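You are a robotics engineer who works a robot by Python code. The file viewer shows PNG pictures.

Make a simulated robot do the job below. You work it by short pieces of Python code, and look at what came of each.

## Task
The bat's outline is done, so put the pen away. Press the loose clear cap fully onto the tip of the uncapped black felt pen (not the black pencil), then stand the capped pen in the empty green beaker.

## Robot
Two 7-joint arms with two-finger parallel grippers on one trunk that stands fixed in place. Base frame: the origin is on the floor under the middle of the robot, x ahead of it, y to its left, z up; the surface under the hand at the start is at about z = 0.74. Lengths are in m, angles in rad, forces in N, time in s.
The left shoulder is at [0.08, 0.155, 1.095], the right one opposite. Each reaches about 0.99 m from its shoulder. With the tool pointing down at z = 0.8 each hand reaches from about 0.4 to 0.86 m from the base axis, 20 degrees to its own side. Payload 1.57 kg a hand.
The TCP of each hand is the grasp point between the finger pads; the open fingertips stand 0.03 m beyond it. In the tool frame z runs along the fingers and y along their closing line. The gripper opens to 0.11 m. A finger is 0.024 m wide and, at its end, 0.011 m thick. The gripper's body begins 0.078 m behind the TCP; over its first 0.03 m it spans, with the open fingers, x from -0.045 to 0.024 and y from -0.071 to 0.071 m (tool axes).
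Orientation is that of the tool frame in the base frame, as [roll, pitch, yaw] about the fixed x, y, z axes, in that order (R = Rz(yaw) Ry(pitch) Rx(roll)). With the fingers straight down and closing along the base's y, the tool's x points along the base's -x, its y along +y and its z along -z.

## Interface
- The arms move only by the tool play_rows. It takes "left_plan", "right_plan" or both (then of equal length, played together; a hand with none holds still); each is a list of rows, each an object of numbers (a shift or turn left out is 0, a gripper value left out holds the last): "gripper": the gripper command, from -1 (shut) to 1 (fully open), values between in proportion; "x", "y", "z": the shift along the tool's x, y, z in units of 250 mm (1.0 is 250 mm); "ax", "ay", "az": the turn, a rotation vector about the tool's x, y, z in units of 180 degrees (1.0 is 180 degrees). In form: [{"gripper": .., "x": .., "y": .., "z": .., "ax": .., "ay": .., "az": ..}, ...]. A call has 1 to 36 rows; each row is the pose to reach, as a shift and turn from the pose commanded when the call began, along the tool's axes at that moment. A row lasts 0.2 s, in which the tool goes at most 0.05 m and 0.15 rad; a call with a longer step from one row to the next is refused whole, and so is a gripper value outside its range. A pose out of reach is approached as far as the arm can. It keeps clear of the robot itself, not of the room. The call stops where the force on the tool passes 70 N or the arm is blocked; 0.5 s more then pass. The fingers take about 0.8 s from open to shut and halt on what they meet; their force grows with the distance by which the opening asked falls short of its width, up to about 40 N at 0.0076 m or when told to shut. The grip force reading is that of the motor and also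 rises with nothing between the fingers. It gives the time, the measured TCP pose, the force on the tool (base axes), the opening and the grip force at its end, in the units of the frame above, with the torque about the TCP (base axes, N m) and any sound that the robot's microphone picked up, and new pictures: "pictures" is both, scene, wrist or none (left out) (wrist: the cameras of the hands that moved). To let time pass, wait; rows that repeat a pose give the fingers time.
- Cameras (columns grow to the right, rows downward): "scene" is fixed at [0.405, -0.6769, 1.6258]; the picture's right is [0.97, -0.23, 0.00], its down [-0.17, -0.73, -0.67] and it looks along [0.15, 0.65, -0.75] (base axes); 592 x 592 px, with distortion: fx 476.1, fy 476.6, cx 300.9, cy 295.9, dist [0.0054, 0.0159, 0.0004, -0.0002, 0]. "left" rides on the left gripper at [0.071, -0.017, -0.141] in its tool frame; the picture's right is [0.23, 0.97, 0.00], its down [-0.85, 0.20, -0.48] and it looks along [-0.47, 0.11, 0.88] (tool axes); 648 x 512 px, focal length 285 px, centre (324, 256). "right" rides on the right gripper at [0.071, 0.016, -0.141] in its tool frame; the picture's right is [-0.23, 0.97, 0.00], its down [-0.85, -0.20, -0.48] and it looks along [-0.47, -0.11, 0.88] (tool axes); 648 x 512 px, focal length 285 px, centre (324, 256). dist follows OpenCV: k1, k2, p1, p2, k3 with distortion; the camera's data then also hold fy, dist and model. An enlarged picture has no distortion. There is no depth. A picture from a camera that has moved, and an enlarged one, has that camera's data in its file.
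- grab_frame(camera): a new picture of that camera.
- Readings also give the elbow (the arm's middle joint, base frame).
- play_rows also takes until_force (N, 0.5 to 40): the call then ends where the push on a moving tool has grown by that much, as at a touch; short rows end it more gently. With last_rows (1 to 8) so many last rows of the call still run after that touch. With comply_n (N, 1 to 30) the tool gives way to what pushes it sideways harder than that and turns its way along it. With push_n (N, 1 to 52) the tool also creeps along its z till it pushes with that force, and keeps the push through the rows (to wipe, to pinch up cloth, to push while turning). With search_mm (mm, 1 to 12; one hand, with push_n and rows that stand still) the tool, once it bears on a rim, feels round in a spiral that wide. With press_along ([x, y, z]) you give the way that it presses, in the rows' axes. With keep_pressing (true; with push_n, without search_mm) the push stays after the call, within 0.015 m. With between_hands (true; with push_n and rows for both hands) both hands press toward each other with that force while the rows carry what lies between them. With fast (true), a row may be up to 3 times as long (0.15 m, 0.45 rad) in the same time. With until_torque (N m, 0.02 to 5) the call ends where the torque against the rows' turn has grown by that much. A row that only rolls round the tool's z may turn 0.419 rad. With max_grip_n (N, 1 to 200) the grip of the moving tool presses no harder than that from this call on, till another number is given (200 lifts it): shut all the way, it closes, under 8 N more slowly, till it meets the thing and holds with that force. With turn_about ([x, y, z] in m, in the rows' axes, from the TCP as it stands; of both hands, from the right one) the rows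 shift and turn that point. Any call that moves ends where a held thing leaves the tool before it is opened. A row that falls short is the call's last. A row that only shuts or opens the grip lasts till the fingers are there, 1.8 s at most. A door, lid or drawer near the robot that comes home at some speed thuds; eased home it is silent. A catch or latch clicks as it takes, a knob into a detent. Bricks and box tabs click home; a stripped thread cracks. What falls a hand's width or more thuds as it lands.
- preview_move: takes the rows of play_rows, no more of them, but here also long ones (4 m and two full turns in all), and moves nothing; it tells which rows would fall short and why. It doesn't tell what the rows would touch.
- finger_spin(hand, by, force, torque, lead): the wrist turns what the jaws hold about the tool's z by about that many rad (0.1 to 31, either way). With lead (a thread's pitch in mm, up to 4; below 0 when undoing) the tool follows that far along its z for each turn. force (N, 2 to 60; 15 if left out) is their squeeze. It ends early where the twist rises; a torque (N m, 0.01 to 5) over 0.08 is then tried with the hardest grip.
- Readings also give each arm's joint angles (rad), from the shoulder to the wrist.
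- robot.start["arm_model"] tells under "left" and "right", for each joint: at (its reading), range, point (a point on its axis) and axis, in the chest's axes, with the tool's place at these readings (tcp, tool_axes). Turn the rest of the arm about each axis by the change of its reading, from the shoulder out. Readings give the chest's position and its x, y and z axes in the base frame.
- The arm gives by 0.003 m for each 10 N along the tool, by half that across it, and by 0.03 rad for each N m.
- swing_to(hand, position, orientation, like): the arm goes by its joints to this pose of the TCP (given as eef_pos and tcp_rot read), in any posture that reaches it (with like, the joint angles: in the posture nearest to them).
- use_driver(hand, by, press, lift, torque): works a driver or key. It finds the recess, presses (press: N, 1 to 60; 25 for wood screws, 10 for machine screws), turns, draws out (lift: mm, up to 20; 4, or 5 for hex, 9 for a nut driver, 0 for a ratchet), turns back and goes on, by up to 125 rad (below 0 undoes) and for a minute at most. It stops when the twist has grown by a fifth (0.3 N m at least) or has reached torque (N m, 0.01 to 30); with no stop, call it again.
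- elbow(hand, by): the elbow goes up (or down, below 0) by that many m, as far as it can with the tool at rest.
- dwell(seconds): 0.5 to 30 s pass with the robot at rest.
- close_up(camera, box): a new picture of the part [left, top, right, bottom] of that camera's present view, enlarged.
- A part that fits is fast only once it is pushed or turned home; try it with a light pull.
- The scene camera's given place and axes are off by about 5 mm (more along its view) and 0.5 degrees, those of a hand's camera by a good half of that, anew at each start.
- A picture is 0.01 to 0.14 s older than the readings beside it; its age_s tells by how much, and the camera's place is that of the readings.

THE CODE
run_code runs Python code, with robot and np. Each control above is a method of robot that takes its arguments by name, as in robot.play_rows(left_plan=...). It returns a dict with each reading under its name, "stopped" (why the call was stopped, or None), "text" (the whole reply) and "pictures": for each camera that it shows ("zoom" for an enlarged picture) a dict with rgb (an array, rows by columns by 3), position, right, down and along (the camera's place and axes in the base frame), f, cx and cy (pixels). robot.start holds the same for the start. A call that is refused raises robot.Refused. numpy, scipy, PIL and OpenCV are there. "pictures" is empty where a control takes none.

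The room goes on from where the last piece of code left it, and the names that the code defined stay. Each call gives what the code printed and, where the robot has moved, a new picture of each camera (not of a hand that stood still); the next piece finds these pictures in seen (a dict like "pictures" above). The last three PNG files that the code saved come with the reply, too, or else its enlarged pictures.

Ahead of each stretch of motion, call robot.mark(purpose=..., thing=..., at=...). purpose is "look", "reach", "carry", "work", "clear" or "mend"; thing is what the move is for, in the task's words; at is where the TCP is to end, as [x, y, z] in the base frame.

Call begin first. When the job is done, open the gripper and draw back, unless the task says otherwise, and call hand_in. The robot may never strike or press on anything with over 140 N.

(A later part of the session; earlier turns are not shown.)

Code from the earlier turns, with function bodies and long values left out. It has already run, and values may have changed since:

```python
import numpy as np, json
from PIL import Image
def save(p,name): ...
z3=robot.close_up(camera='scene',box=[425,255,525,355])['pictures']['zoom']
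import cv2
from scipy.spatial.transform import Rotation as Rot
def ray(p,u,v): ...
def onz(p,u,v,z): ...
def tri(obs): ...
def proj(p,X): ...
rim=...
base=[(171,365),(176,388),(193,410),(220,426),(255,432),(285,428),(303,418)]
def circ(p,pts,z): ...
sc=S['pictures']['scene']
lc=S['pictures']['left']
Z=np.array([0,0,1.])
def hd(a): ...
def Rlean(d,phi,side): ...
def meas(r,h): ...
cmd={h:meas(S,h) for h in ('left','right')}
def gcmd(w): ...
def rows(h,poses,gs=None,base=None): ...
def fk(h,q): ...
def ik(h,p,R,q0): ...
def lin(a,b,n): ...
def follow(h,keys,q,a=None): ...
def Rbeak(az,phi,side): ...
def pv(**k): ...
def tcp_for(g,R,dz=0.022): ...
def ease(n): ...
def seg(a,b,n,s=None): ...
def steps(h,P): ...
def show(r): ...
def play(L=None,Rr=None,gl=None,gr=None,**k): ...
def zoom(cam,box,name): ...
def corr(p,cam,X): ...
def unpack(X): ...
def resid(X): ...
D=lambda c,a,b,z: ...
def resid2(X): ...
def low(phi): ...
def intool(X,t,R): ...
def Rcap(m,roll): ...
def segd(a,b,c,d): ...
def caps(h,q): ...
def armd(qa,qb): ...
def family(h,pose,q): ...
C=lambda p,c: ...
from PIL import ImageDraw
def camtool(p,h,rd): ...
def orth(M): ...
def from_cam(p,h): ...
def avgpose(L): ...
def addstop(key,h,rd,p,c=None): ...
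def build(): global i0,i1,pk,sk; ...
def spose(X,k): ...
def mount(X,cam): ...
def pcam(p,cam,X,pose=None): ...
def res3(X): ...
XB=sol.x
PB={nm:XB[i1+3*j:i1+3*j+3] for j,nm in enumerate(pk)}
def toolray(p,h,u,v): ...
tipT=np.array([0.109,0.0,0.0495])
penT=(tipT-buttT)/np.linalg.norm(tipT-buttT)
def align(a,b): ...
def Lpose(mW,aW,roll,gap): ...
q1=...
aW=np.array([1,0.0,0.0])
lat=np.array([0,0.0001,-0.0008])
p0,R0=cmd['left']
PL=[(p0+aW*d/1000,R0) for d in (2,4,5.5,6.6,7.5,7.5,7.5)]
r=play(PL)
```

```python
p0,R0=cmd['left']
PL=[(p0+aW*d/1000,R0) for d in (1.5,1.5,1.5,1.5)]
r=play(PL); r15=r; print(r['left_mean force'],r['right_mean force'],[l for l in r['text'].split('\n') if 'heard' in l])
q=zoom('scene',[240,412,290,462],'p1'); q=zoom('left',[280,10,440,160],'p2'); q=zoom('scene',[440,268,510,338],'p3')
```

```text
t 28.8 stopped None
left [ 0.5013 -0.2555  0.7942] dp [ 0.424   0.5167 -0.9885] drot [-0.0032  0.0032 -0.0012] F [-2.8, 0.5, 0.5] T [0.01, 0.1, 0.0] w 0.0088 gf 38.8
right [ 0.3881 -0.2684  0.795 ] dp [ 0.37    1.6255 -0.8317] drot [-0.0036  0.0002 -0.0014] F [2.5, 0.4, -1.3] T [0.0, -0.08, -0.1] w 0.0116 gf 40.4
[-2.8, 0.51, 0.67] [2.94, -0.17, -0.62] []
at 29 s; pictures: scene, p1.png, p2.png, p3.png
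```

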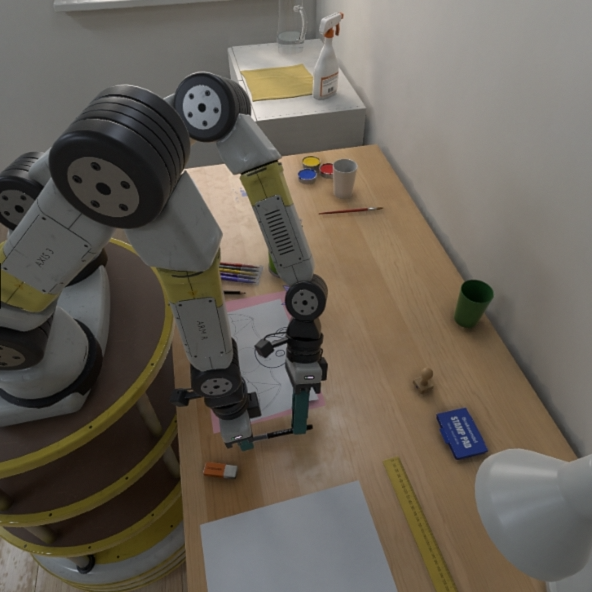

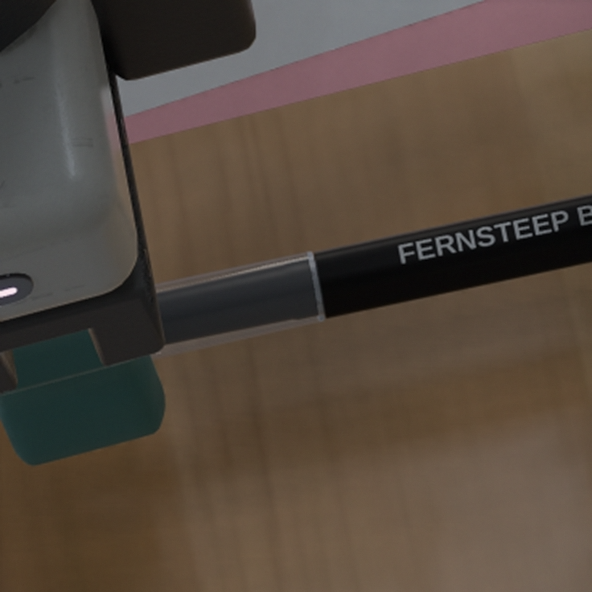

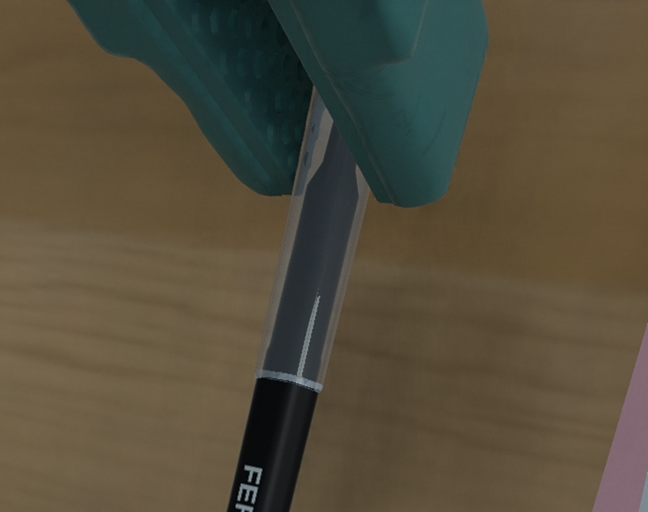

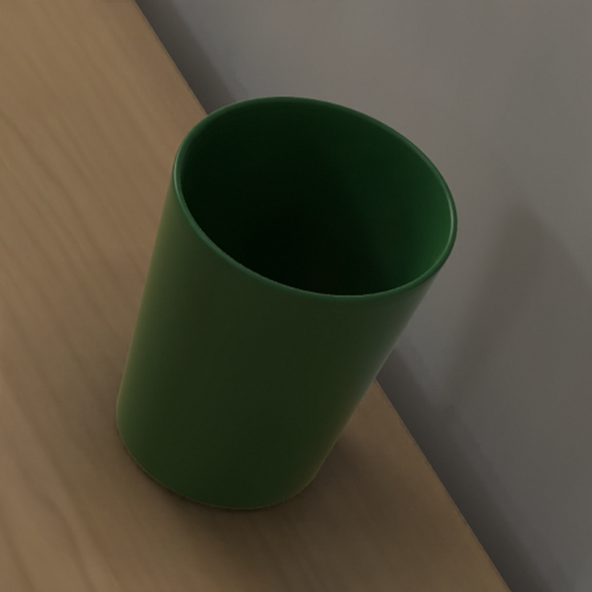

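```python
cz=pcam(z3,'scene',XB); print('base',circ(cz,base,0.741))
for z in (0.835,0.84,0.845): print(z,circ(cz,rim,z))
BC=np.r_[circ(cz,rim,0.84)[0][:2],0]
capendT=tipT+penT*0.0075
RB=Rot.from_rotvec(hd(-15)*np.radians(-7)).as_matrix()@Rbeak(-15,11,1); print('pen dir',RB@penT)
side=hd(75)
PRE=(BC-side*0.004+Z*0.865-RB@capendT,RB)
n=24; s=ease(n); a=cmd['left']
PL=[(p+Z*0.05*np.sin(np.pi*t)**1.0*min(1,t*4),R) for (p,R),t in zip(seg(a,PRE,n),s)]
RT=(np.array([0.41,-0.33,0.92]),Rlean(hd(0),0,-1)); b=cmd['right']
PR=[]
for (p,R),t in zip(seg(b,RT,9),ease(9)):
    pp=b[0]+(RT[0]-b[0])*np.array([t**2.5,t**2.5,t]); PR.append((pp,R))
PL=[a]*3+PL; PR=[b]*2+PR; PR+=[PR[-1]]*(len(PL)-len(PR))
gr=[gcmd(0.025),gcmd(0.045),gcmd(0.06)]+[gcmd(0.06)]*(len(PL)-3)
print(steps('left',PL),steps('right',PR))
q_=np.array(r15['left_joint angles']); qr_=np.array(r15['right_joint angles'])
for (p,R),pr in zip(PL,PR):
    q_,e=ik('left',p,R,q_); qr_,_=ik('right',*pr,qr_); print(p+R@capendT,round(float(armd(q_,qr_)[0]),3),round(e,3))
print(q_,fk('left',q_)[2])
print(pv(left_plan=rows('left',PL+[(PRE[0]-Z*0.123,RB)]),right_plan=rows('right',PR+[PR[-1]],gr+[gr[-1]])))
```

```text
base (array([ 0.9566, -0.069 ,  0.0284]), np.float64(0.0005775071738134997))
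0.835 (array([ 0.9604, -0.0642,  0.0369]), np.float64(0.000986007372006728))
0.84 (array([ 0.9569, -0.068 ,  0.0367]), np.float64(0.0009798738550627073))
0.845 (array([ 0.9534, -0.0719,  0.0365]), np.float64(0.0009737403382665266))
pen dir [-0.0504 -0.1126 -0.9924]
(np.float64(0.03380687898849218), 0.09517095231072836) (np.float64(0.023851624740382302), 0.014540829190804095)
[ 0.3775 -0.2711  0.7691] 0.043 0.0
[ 0.3775 -0.2711  0.7691] 0.043 0.0
[ 0.3775 -0.2711  0.7691] 0.041 0.0
[ 0.3799 -0.2702  0.7692] 0.038 0.0
[ 0.3869 -0.2676  0.7695] 0.038 0.0
[ 0.3982 -0.2635  0.7707] 0.043 0.0
[ 0.4135 -0.2581  0.7733] 0.055 0.0
[ 0.4326 -0.2513  0.7781] 0.072 0.0
[ 0.4552 -0.2434  0.7859] 0.092 0.0
[ 0.4811 -0.2345  0.7972] 0.111 0.0
[ 0.51   -0.2246  0.8105] 0.126 0.0
[ 0.5415 -0.2139  0.8184] 0.141 0.0
[ 0.5752 -0.2026  0.8259] 0.157 0.0
[ 0.6107 -0.1907  0.8326] 0.176 0.0
[ 0.6474 -0.1785  0.8385] 0.187 0.0
[ 0.6847 -0.166   0.8433] 0.187 0.0
[ 0.722  -0.1534  0.8473] 0.187 0.0
[ 0.7587 -0.141   0.8504] 0.187 0.0
[ 0.794  -0.129   0.8529] 0.186 0.0
[ 0.8274 -0.1175  0.8551] 0.186 0.0
[ 0.8583 -0.1067  0.8571] 0.186 0.0
[ 0.8858 -0.097   0.8589] 0.186 0.0
[ 0.9096 -0.0886  0.8607] 0.186 0.0
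[ 0.9291 -0.0816  0.8624] 0.186 0.0
[ 0.9436 -0.0764  0.8637] 0.186 0.0
[ 0.9527 -0.073   0.8647] 0.186 0.0
[ 0.9558 -0.0719  0.865 ] 0.186 0.0
[-0.2487  1.1063 -0.0861  1.2682 -0.1079 -0.5755  0.1227] [[ 0.0797  0.1314  0.9459]
 [ 0.0797  0.1552  1.094 ]
 [ 0.1816  0.138   1.1502]
 [ 0.437   0.0915  1.2475]
 [ 0.5406  0.0653  1.198 ]
 [ 0.7041  0.0171  1.034 ]
 [ 0.7701 -0.0023  1.0208]]
every row is in reach
at 29 s; pictures: scene
```

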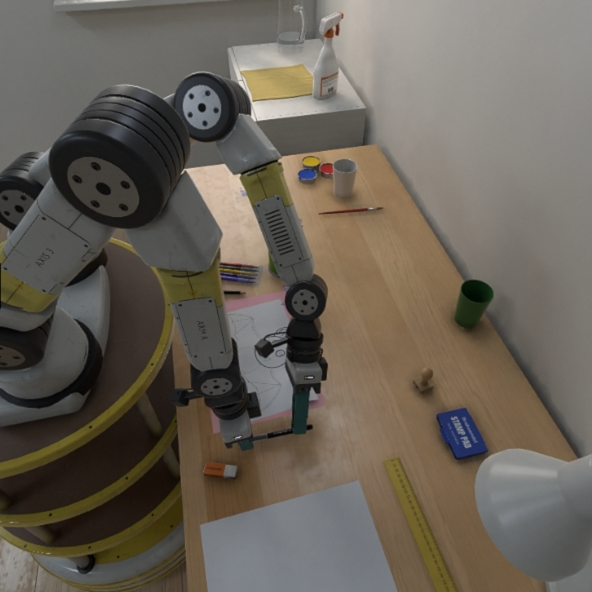

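```python
robot.mark(purpose='clear',thing='clear cap',at=RT[0].tolist())
r=play(None,[cmd['right']],gr=[gcmd(0.06)])
if r['right_gripper_width']>0.04 and r['left_gripper_width']>0.008:
    robot.mark(purpose='carry',thing='capped pen to the empty green beaker',at=(PRE[0]-Z*0.12).tolist())
    r=play(PL[3:],PR[2:-1]); r16=r
    print([l for l in r['text'].split('\n') if 'heard' in l])
    q=zoom('scene',[420,190,570,340],'q1'); q=zoom('left',[270,0,460,150],'q2')
```

```text
t 30.0 stopped None
left [ 0.5003 -0.2554  0.7941] dp [-0.576   0.6167 -1.0885] drot [-0.0047 -0.0027 -0.0001] F [0.6, 0.1, -1.0] T [-0.01, -0.01, 0.0] w 0.0088 gf 39.6
right [ 0.3868 -0.2691  0.7951] dp [-0.93    0.9255 -0.7317] drot [-0.0016  0.0003 -0.0032] F [-0.8, -0.2, -0.6] T [0.0, 0.02, -0.01] w 0.0601 gf 0.1
t 35.3 stopped None
left [ 0.933  -0.0494  0.988 ] dp [-0.046   0.7505 -0.0171] drot [-0.0006 -0.0047  0.0028] F [-0.3, -0.3, -0.7] T [-0.01, 0.01, -0.01] w 0.0088 gf 39.1
right [ 0.4098 -0.3279  0.9199] dp [-0.2  2.1 -0.1] drot [-0.0006 -0.004  -0.0026] F [-1.1, 0.1, 0.3] T [0.01, -0.02, 0.01] w 0.0601 gf 0.0
[]
at 35 s; pictures: scene, right, left, q1.png, q2.png
```

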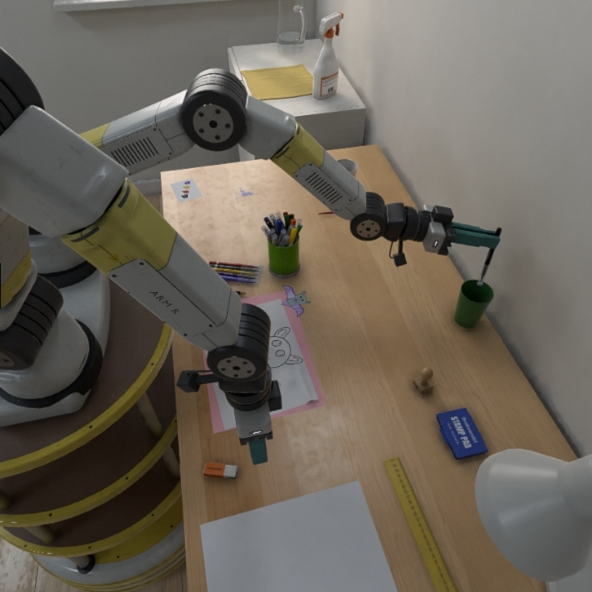

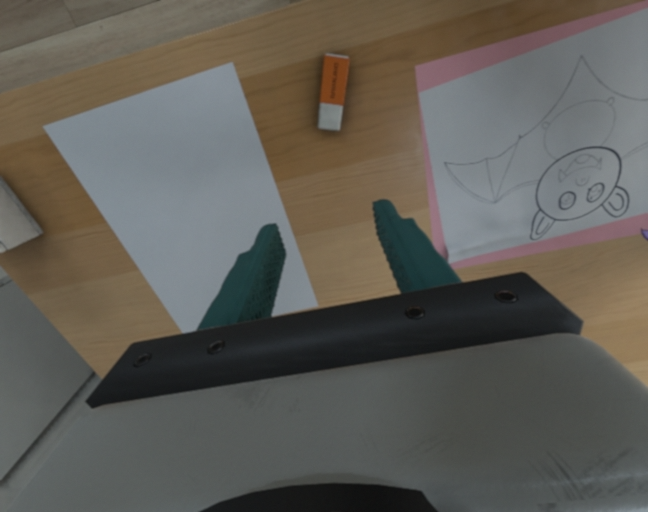

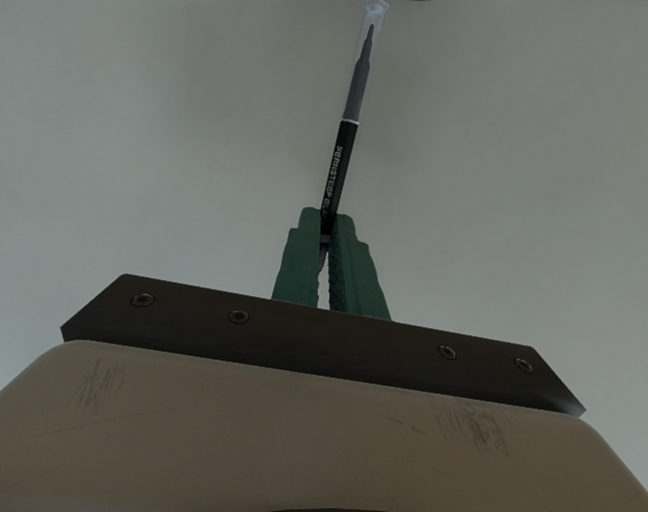

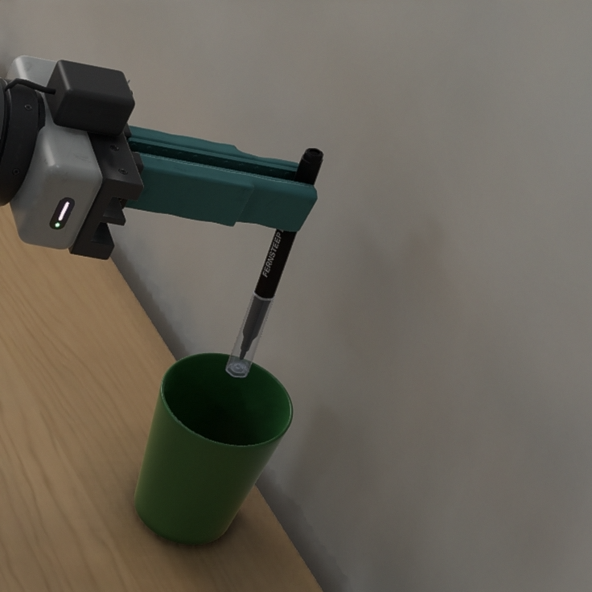

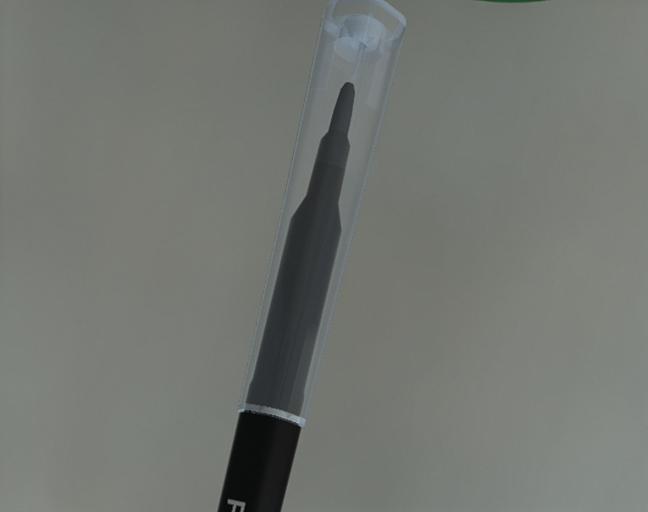

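```python
print('predicted cap end px',proj(pcam(q1,'scene',XB),PRE[0]+RB@capendT))
IN=(PRE[0]-Z*0.105,RB)
r=play(seg(cmd['left'],IN,9)); r17=r
q=zoom('scene',[420,230,530,340],'s1_'); 
T=avgpose([meas(r,'left'),IN]); lf=robot.grab_frame(camera='left')['pictures']['left']; cc=pcam(lf,'left',XB,T)
im=Image.fromarray(lf['rgb']).convert('RGB'); dr=ImageDraw.Draw(im)
for a_ in range(0,360,15):
    u,v=proj(cc,BC+hd(a_)*0.0367+Z*0.84); dr.ellipse([u-1,v-1,u+1,v+1],fill='red')
im.save('s2_.png')
```

```text
predicted cap end px [240.3863 374.167 ]
t 37.4 stopped None
left [ 0.934  -0.0492  0.8833] dp [0.954  0.9505 0.2829] drot [ 0.0004 -0.0013  0.0016] F [-0.6, 0.7, 0.1] T [0.01, 0.02, 0.01] w 0.0088 gf 39.6
right [ 0.4098 -0.3279  0.9198] dp [-0.2  2.1 -0.2] drot [-0.0006 -0.004  -0.0026] F [-0.9, -0.2, 0.0] T [0.0, 0.01, 0.0] w 0.0601 gf 0.2
at 37 s; pictures: scene, left, s1_.png, s2_.png
```

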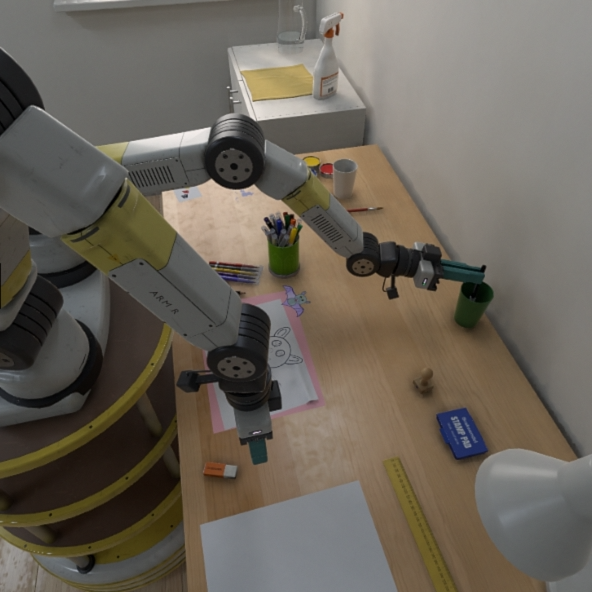

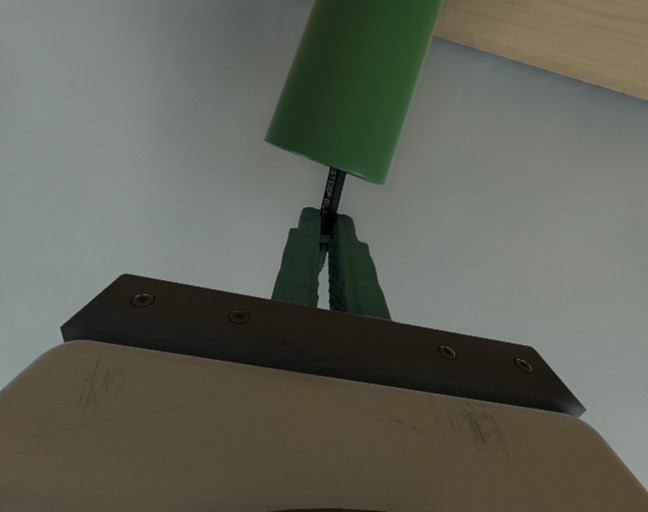

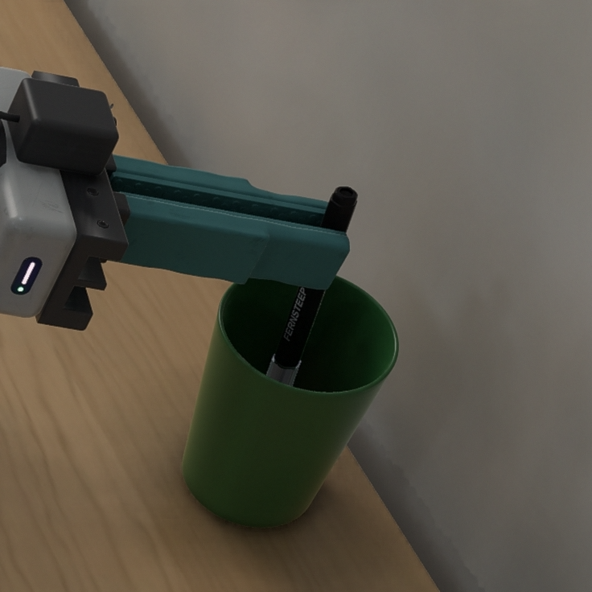

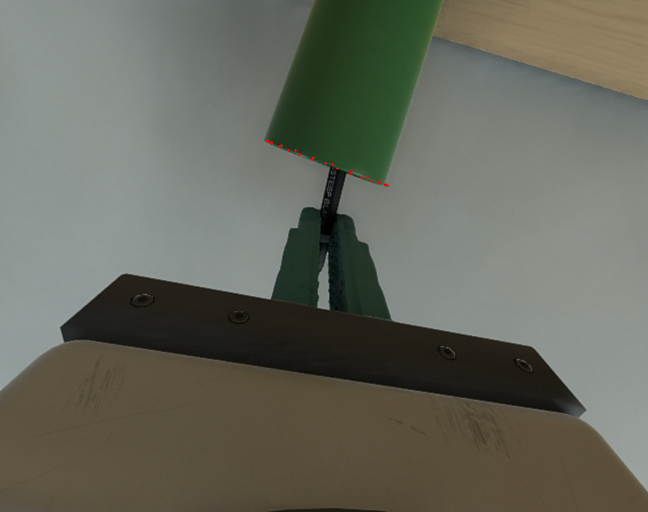

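```python
p0,R0=cmd['left']
PL=[(p0-Z*d/1000,R0) for d in (3,6.5,9,11,12.5,13.7,14.7,15.6,16.4)]
r=play(PL,until_force=2); r18=r; print(r['text'])
p,R=meas(r,'left'); print('cap end',p+R@capendT,'finger low',[(p+R@np.array([0.012,sy*0.028,0.03]))[2] for sy in (-1,1)])
```

```text
t 39.5 stopped None
left [ 0.9343 -0.0493  0.8677] dp [1.254  0.8505 1.0829] drot [ 0.0004 -0.0055  0.0017] F [0.1, 0.4, 1.4] T [0.0, -0.09, 0.04] w 0.0088 gf 39.1
right [ 0.4098 -0.3279  0.9199] dp [-0.2  2.1 -0.1] drot [-0.0006 -0.004  -0.0026] F [-0.3, -0.3, 0.1] T [-0.03, 0.01, -0.04] w 0.0601 gf 0.0
time_s: 39.5
left_eef_pos: [0.9343, -0.0493, 0.8677]
left_tcp_rot: [-2.564, 1.349, -2.836]
left_ft_force: [0.1, 0.4, 1.4]
left_wrist_torque: [0.0, -0.09, 0.04]
left_gripper_width: 0.0088
left_grip_force: 39.1
left_joint angles: [-0.232, 1.337, -0.113, 1.164, -0.108, -0.712, 0.145]
left_elbow: [0.4589, 0.0805, 1.1621]
right_eef_pos: [0.4098, -0.3279, 0.9199]
right_tcp_rot: [-3.141, 0.004, 3.139]
right_ft_force: [-0.3, -0.3, 0.1]
right_wrist_torque: [-0.03, 0.01, -0.04]
right_gripper_width: 0.0601
right_grip_force: 0.0
right_joint angles: [0.37, 0.269, -0.096, 2.302, -0.241, 0.506, -0.251]
right_elbow: [0.2128, -0.2655, 1.4506]
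left joints allow a turn about the tool's z of: [4.712, -5.061]
chest position: [0.0842, -0.0012, 1.0957]
chest axes: [[1.0, 0.0, -0.0035], [0.0, 1.0, 0.0008], [0.0035, -0.0008, 1.0]]
cap end [ 0.9578 -0.071   0.7448] finger low [np.float64(0.8538281967002495), np.float64(0.8471019107528155)]
at 39 s; pictures: scene, left
```

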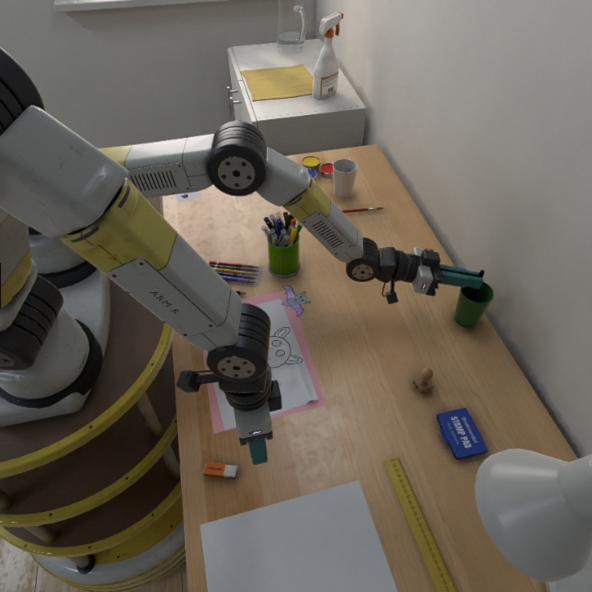

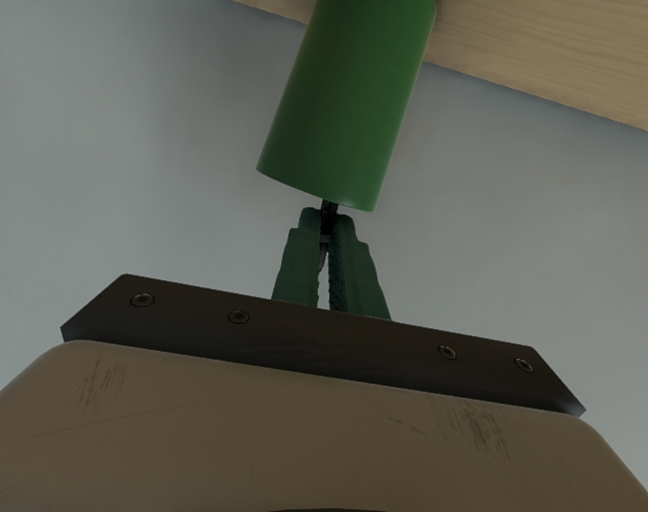

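```python
p0,R0=cmd['left']
OUT=(p0-R0[:,2]*0.13+Z*0.06,R0)
robot.mark(purpose='clear',thing='capped pen in the green beaker',at=OUT[0].tolist())
r=play([cmd['left']]*3,gl=[gcmd(0.016),gcmd(0.026),gcmd(0.038)])
print([l for l in r['text'].split('\n') if 'heard' in l])
if r['left_gripper_width']>0.03:
    r=play(seg(cmd['left'],OUT,9),gl=[None]*3+[gcmd(0.05)]+[gcmd(0.06)]*5); r19=r
    print([l for l in r['text'].split('\n') if 'heard' in l])
q=zoom('scene',[435,255,520,340],'t1'); q=zoom('left',[270,0,460,190],'t2'); q=zoom('scene',[180,255,370,445],'t3')
```

```text
t 40.8 stopped None
left [ 0.933  -0.0496  0.8654] dp [-0.046   0.5505 -1.2171] drot [ 0.0039 -0.0013  0.0042] F [-0.5, 0.2, 0.7] T [0.02, 0.01, -0.02] w 0.0376 gf 0.0
right [ 0.4098 -0.3279  0.9198] dp [-0.2  2.1 -0.2] drot [-0.0006 -0.004  -0.0026] F [-0.2, -0.4, 0.3] T [0.02, 0.01, 0.0] w 0.0601 gf 0.0
[]
t 43.1 stopped None
left [ 0.8106 -0.0128  0.9506] dp [ 0.0349  1.4023 -0.6374] drot [ 0.0052 -0.0009  0.002 ] F [0.0, -0.4, 1.0] T [0.02, 0.02, 0.02] w 0.0599 gf 0.1
right [ 0.4099 -0.3278  0.9198] dp [-0.1  2.2 -0.2] drot [-0.0006 -0.004  -0.0026] F [-0.9, 0.3, -0.2] T [0.02, -0.01, -0.01] w 0.0601 gf 0.1
[]
at 43 s; pictures: scene, left, t1.png, t2.png, t3.png
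```

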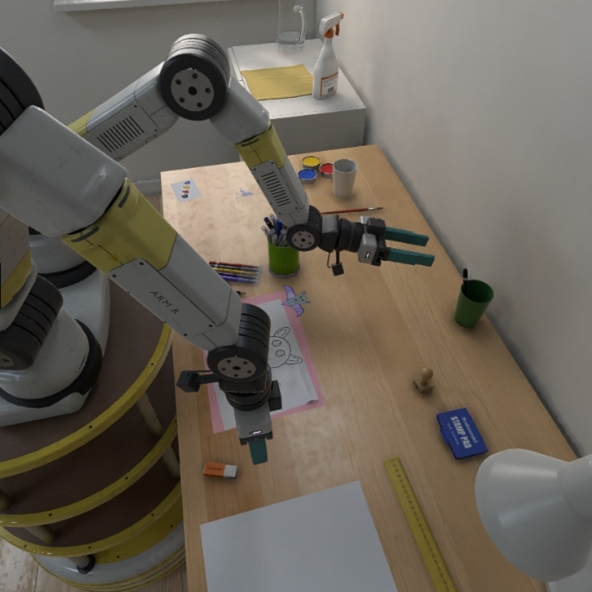

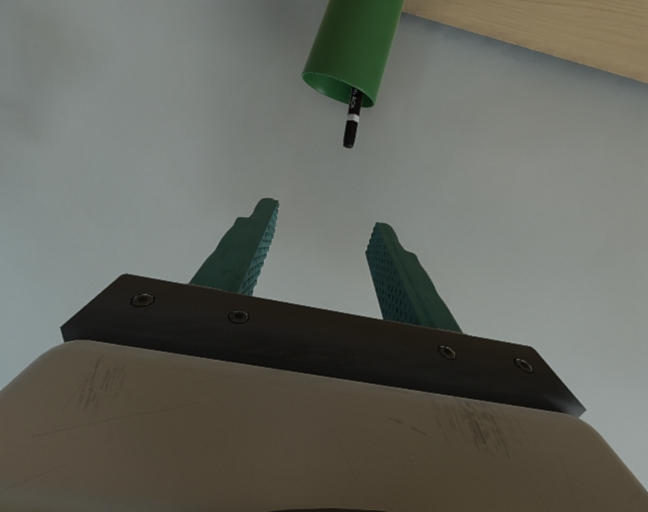

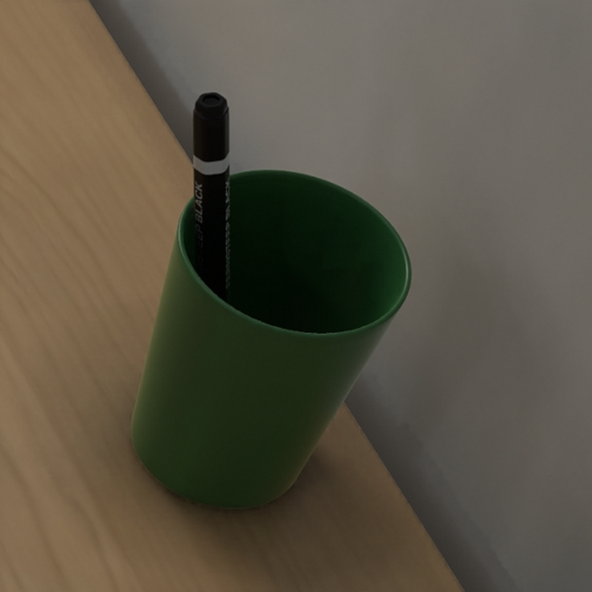

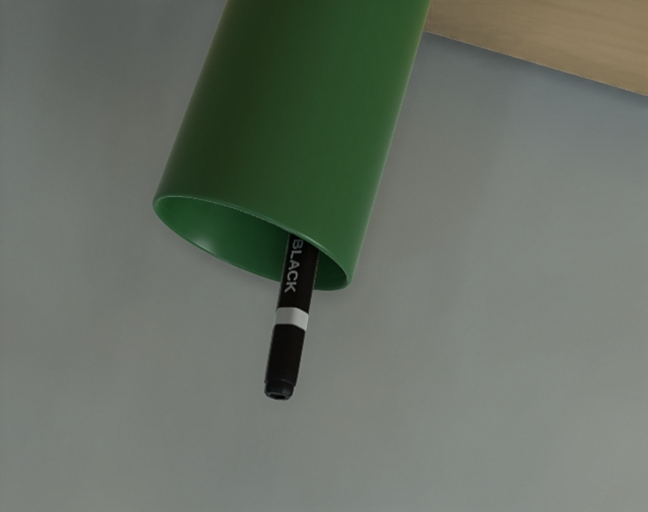

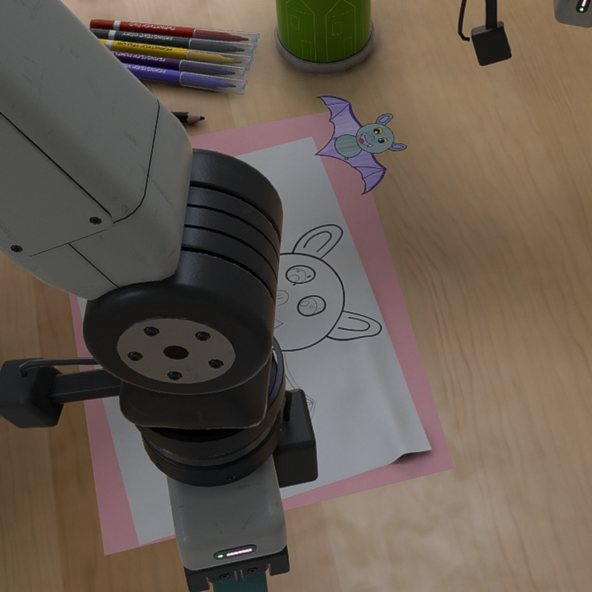

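```python
r=robot.dwell(seconds=1.0)
q=zoom('scene',[435,255,520,340],'u1')
print('change',np.abs(cv2.blur(u1['rgb'].astype(float),(5,5))-cv2.blur(t1['rgb'].astype(float),(5,5))).max())
T=avgpose([meas(r,'left'),cmd['left']])
bu=tri([(pcam(t1,'scene',XB),210,100),(pcam(t2,'left',XB,T),279,395)]); ba=tri([(pcam(t1,'scene',XB),211,161),(pcam(t2,'left',XB,T),291,322)])
d=bu[0]-ba[0]; d/=np.linalg.norm(d); print(bu,'lean',np.degrees(np.arccos(d[2])),'cap end',bu[0]-d*0.1455)
c3_=pcam(t3,'scene',XB); c0_=pcam(lc,'left',XB,spose(XB,'L0'))
new={'wc1':onz(c3_,139,544,.7404),'wc2':onz(c3_,431,450,.7404),'pc1':onz(c3_,105,555,.7404),'eye':onz(c3_,298.5,271,.7404)}
for k,v in new.items(): print(k,np.linalg.norm((v-PB[k])[:2]))
a0=PB['eye']-PB['wc1']; a1_=new['eye']-new['wc1']; print('sheet turned',np.degrees(np.arctan2(a1_[1],a1_[0])-np.arctan2(a0[1],a0[0])))
now=robot.grab_frame(camera='scene')['pictures']['scene']
Image.fromarray(np.hstack([sc['rgb'][140:520,160:520],now['rgb'][140:520,160:520]])).resize((1440,760)).save('cmp.png')
q=zoom('right',[430,40,648,280],'u2')
```

```text
change 2.5999999999999943
(array([ 0.9283, -0.039 ,  0.8866]), array([0.0007, 0.0007])) lean 16.55317323221668 cap end [ 0.954  -0.0715  0.7472]
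wc1 0.016634016020121534
wc2 0.006818640994979734
pc1 0.0030462181242055563
eye 0.012705717158197164
sheet turned 3.6809860081274426
at 44 s; pictures: scene, u1.png, cmp.png, u2.png
```

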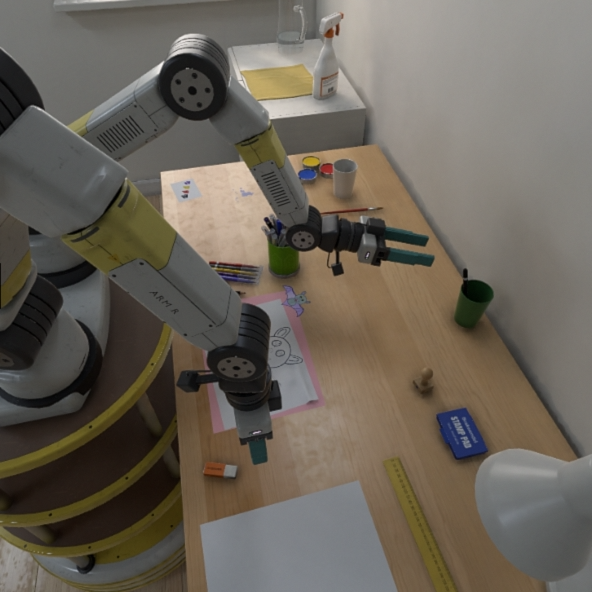

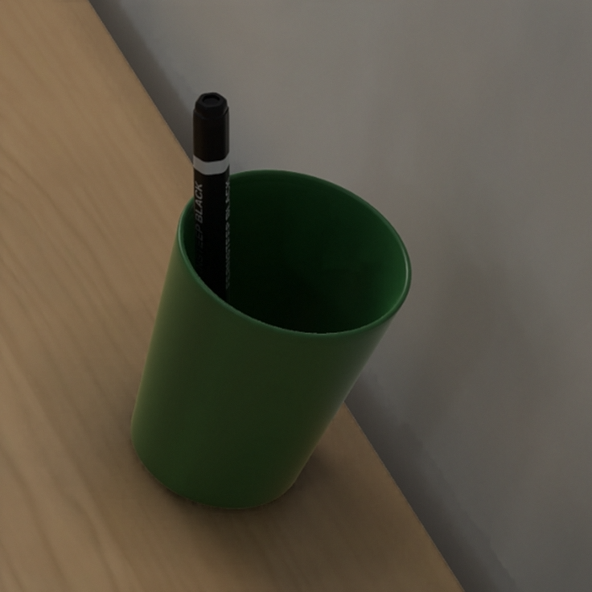

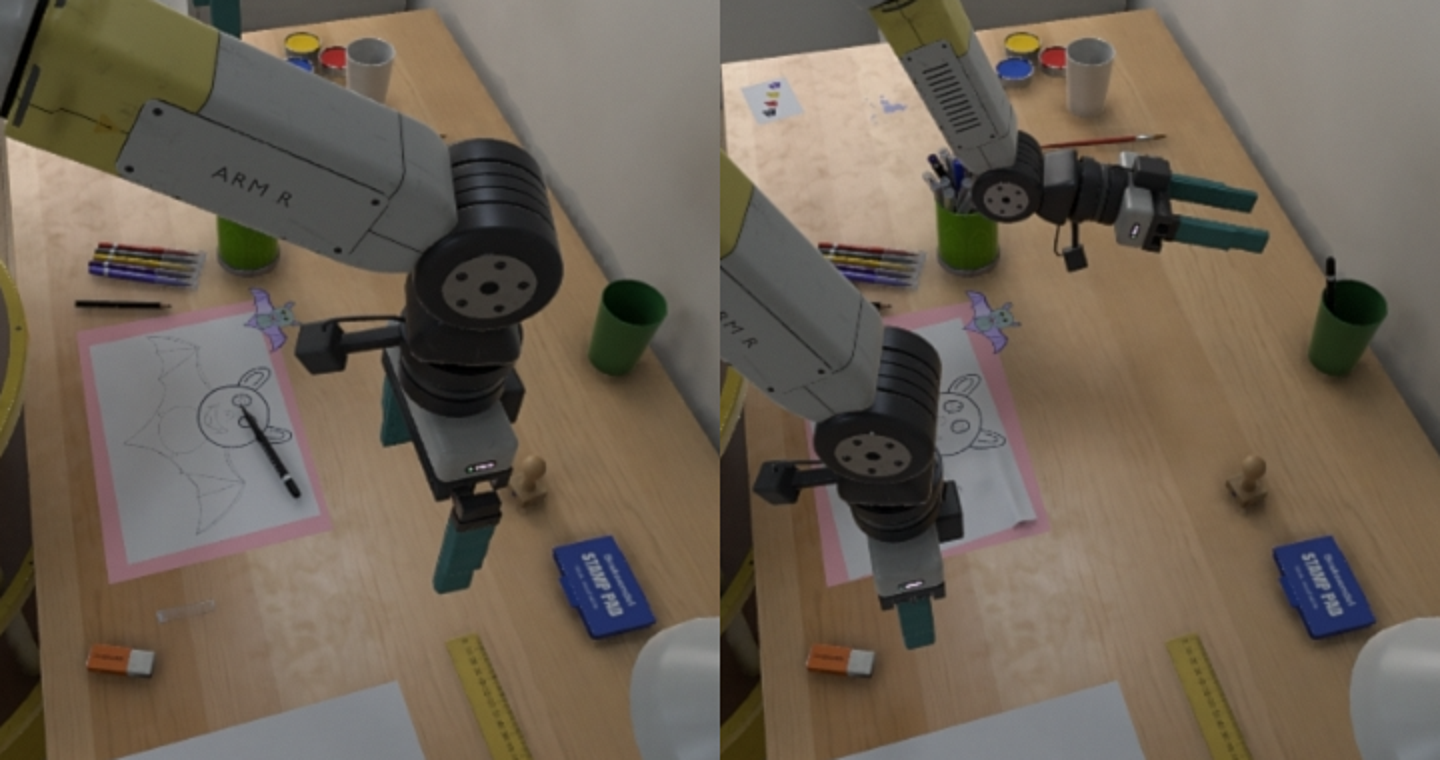

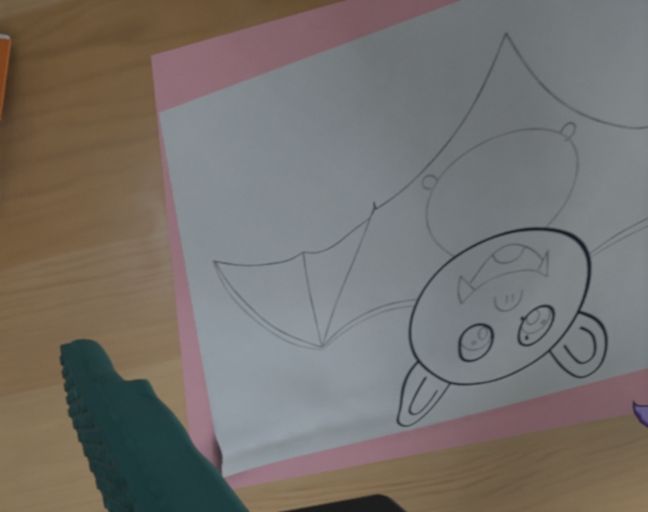

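Request:
hand_in()

```text
Handed in.
```

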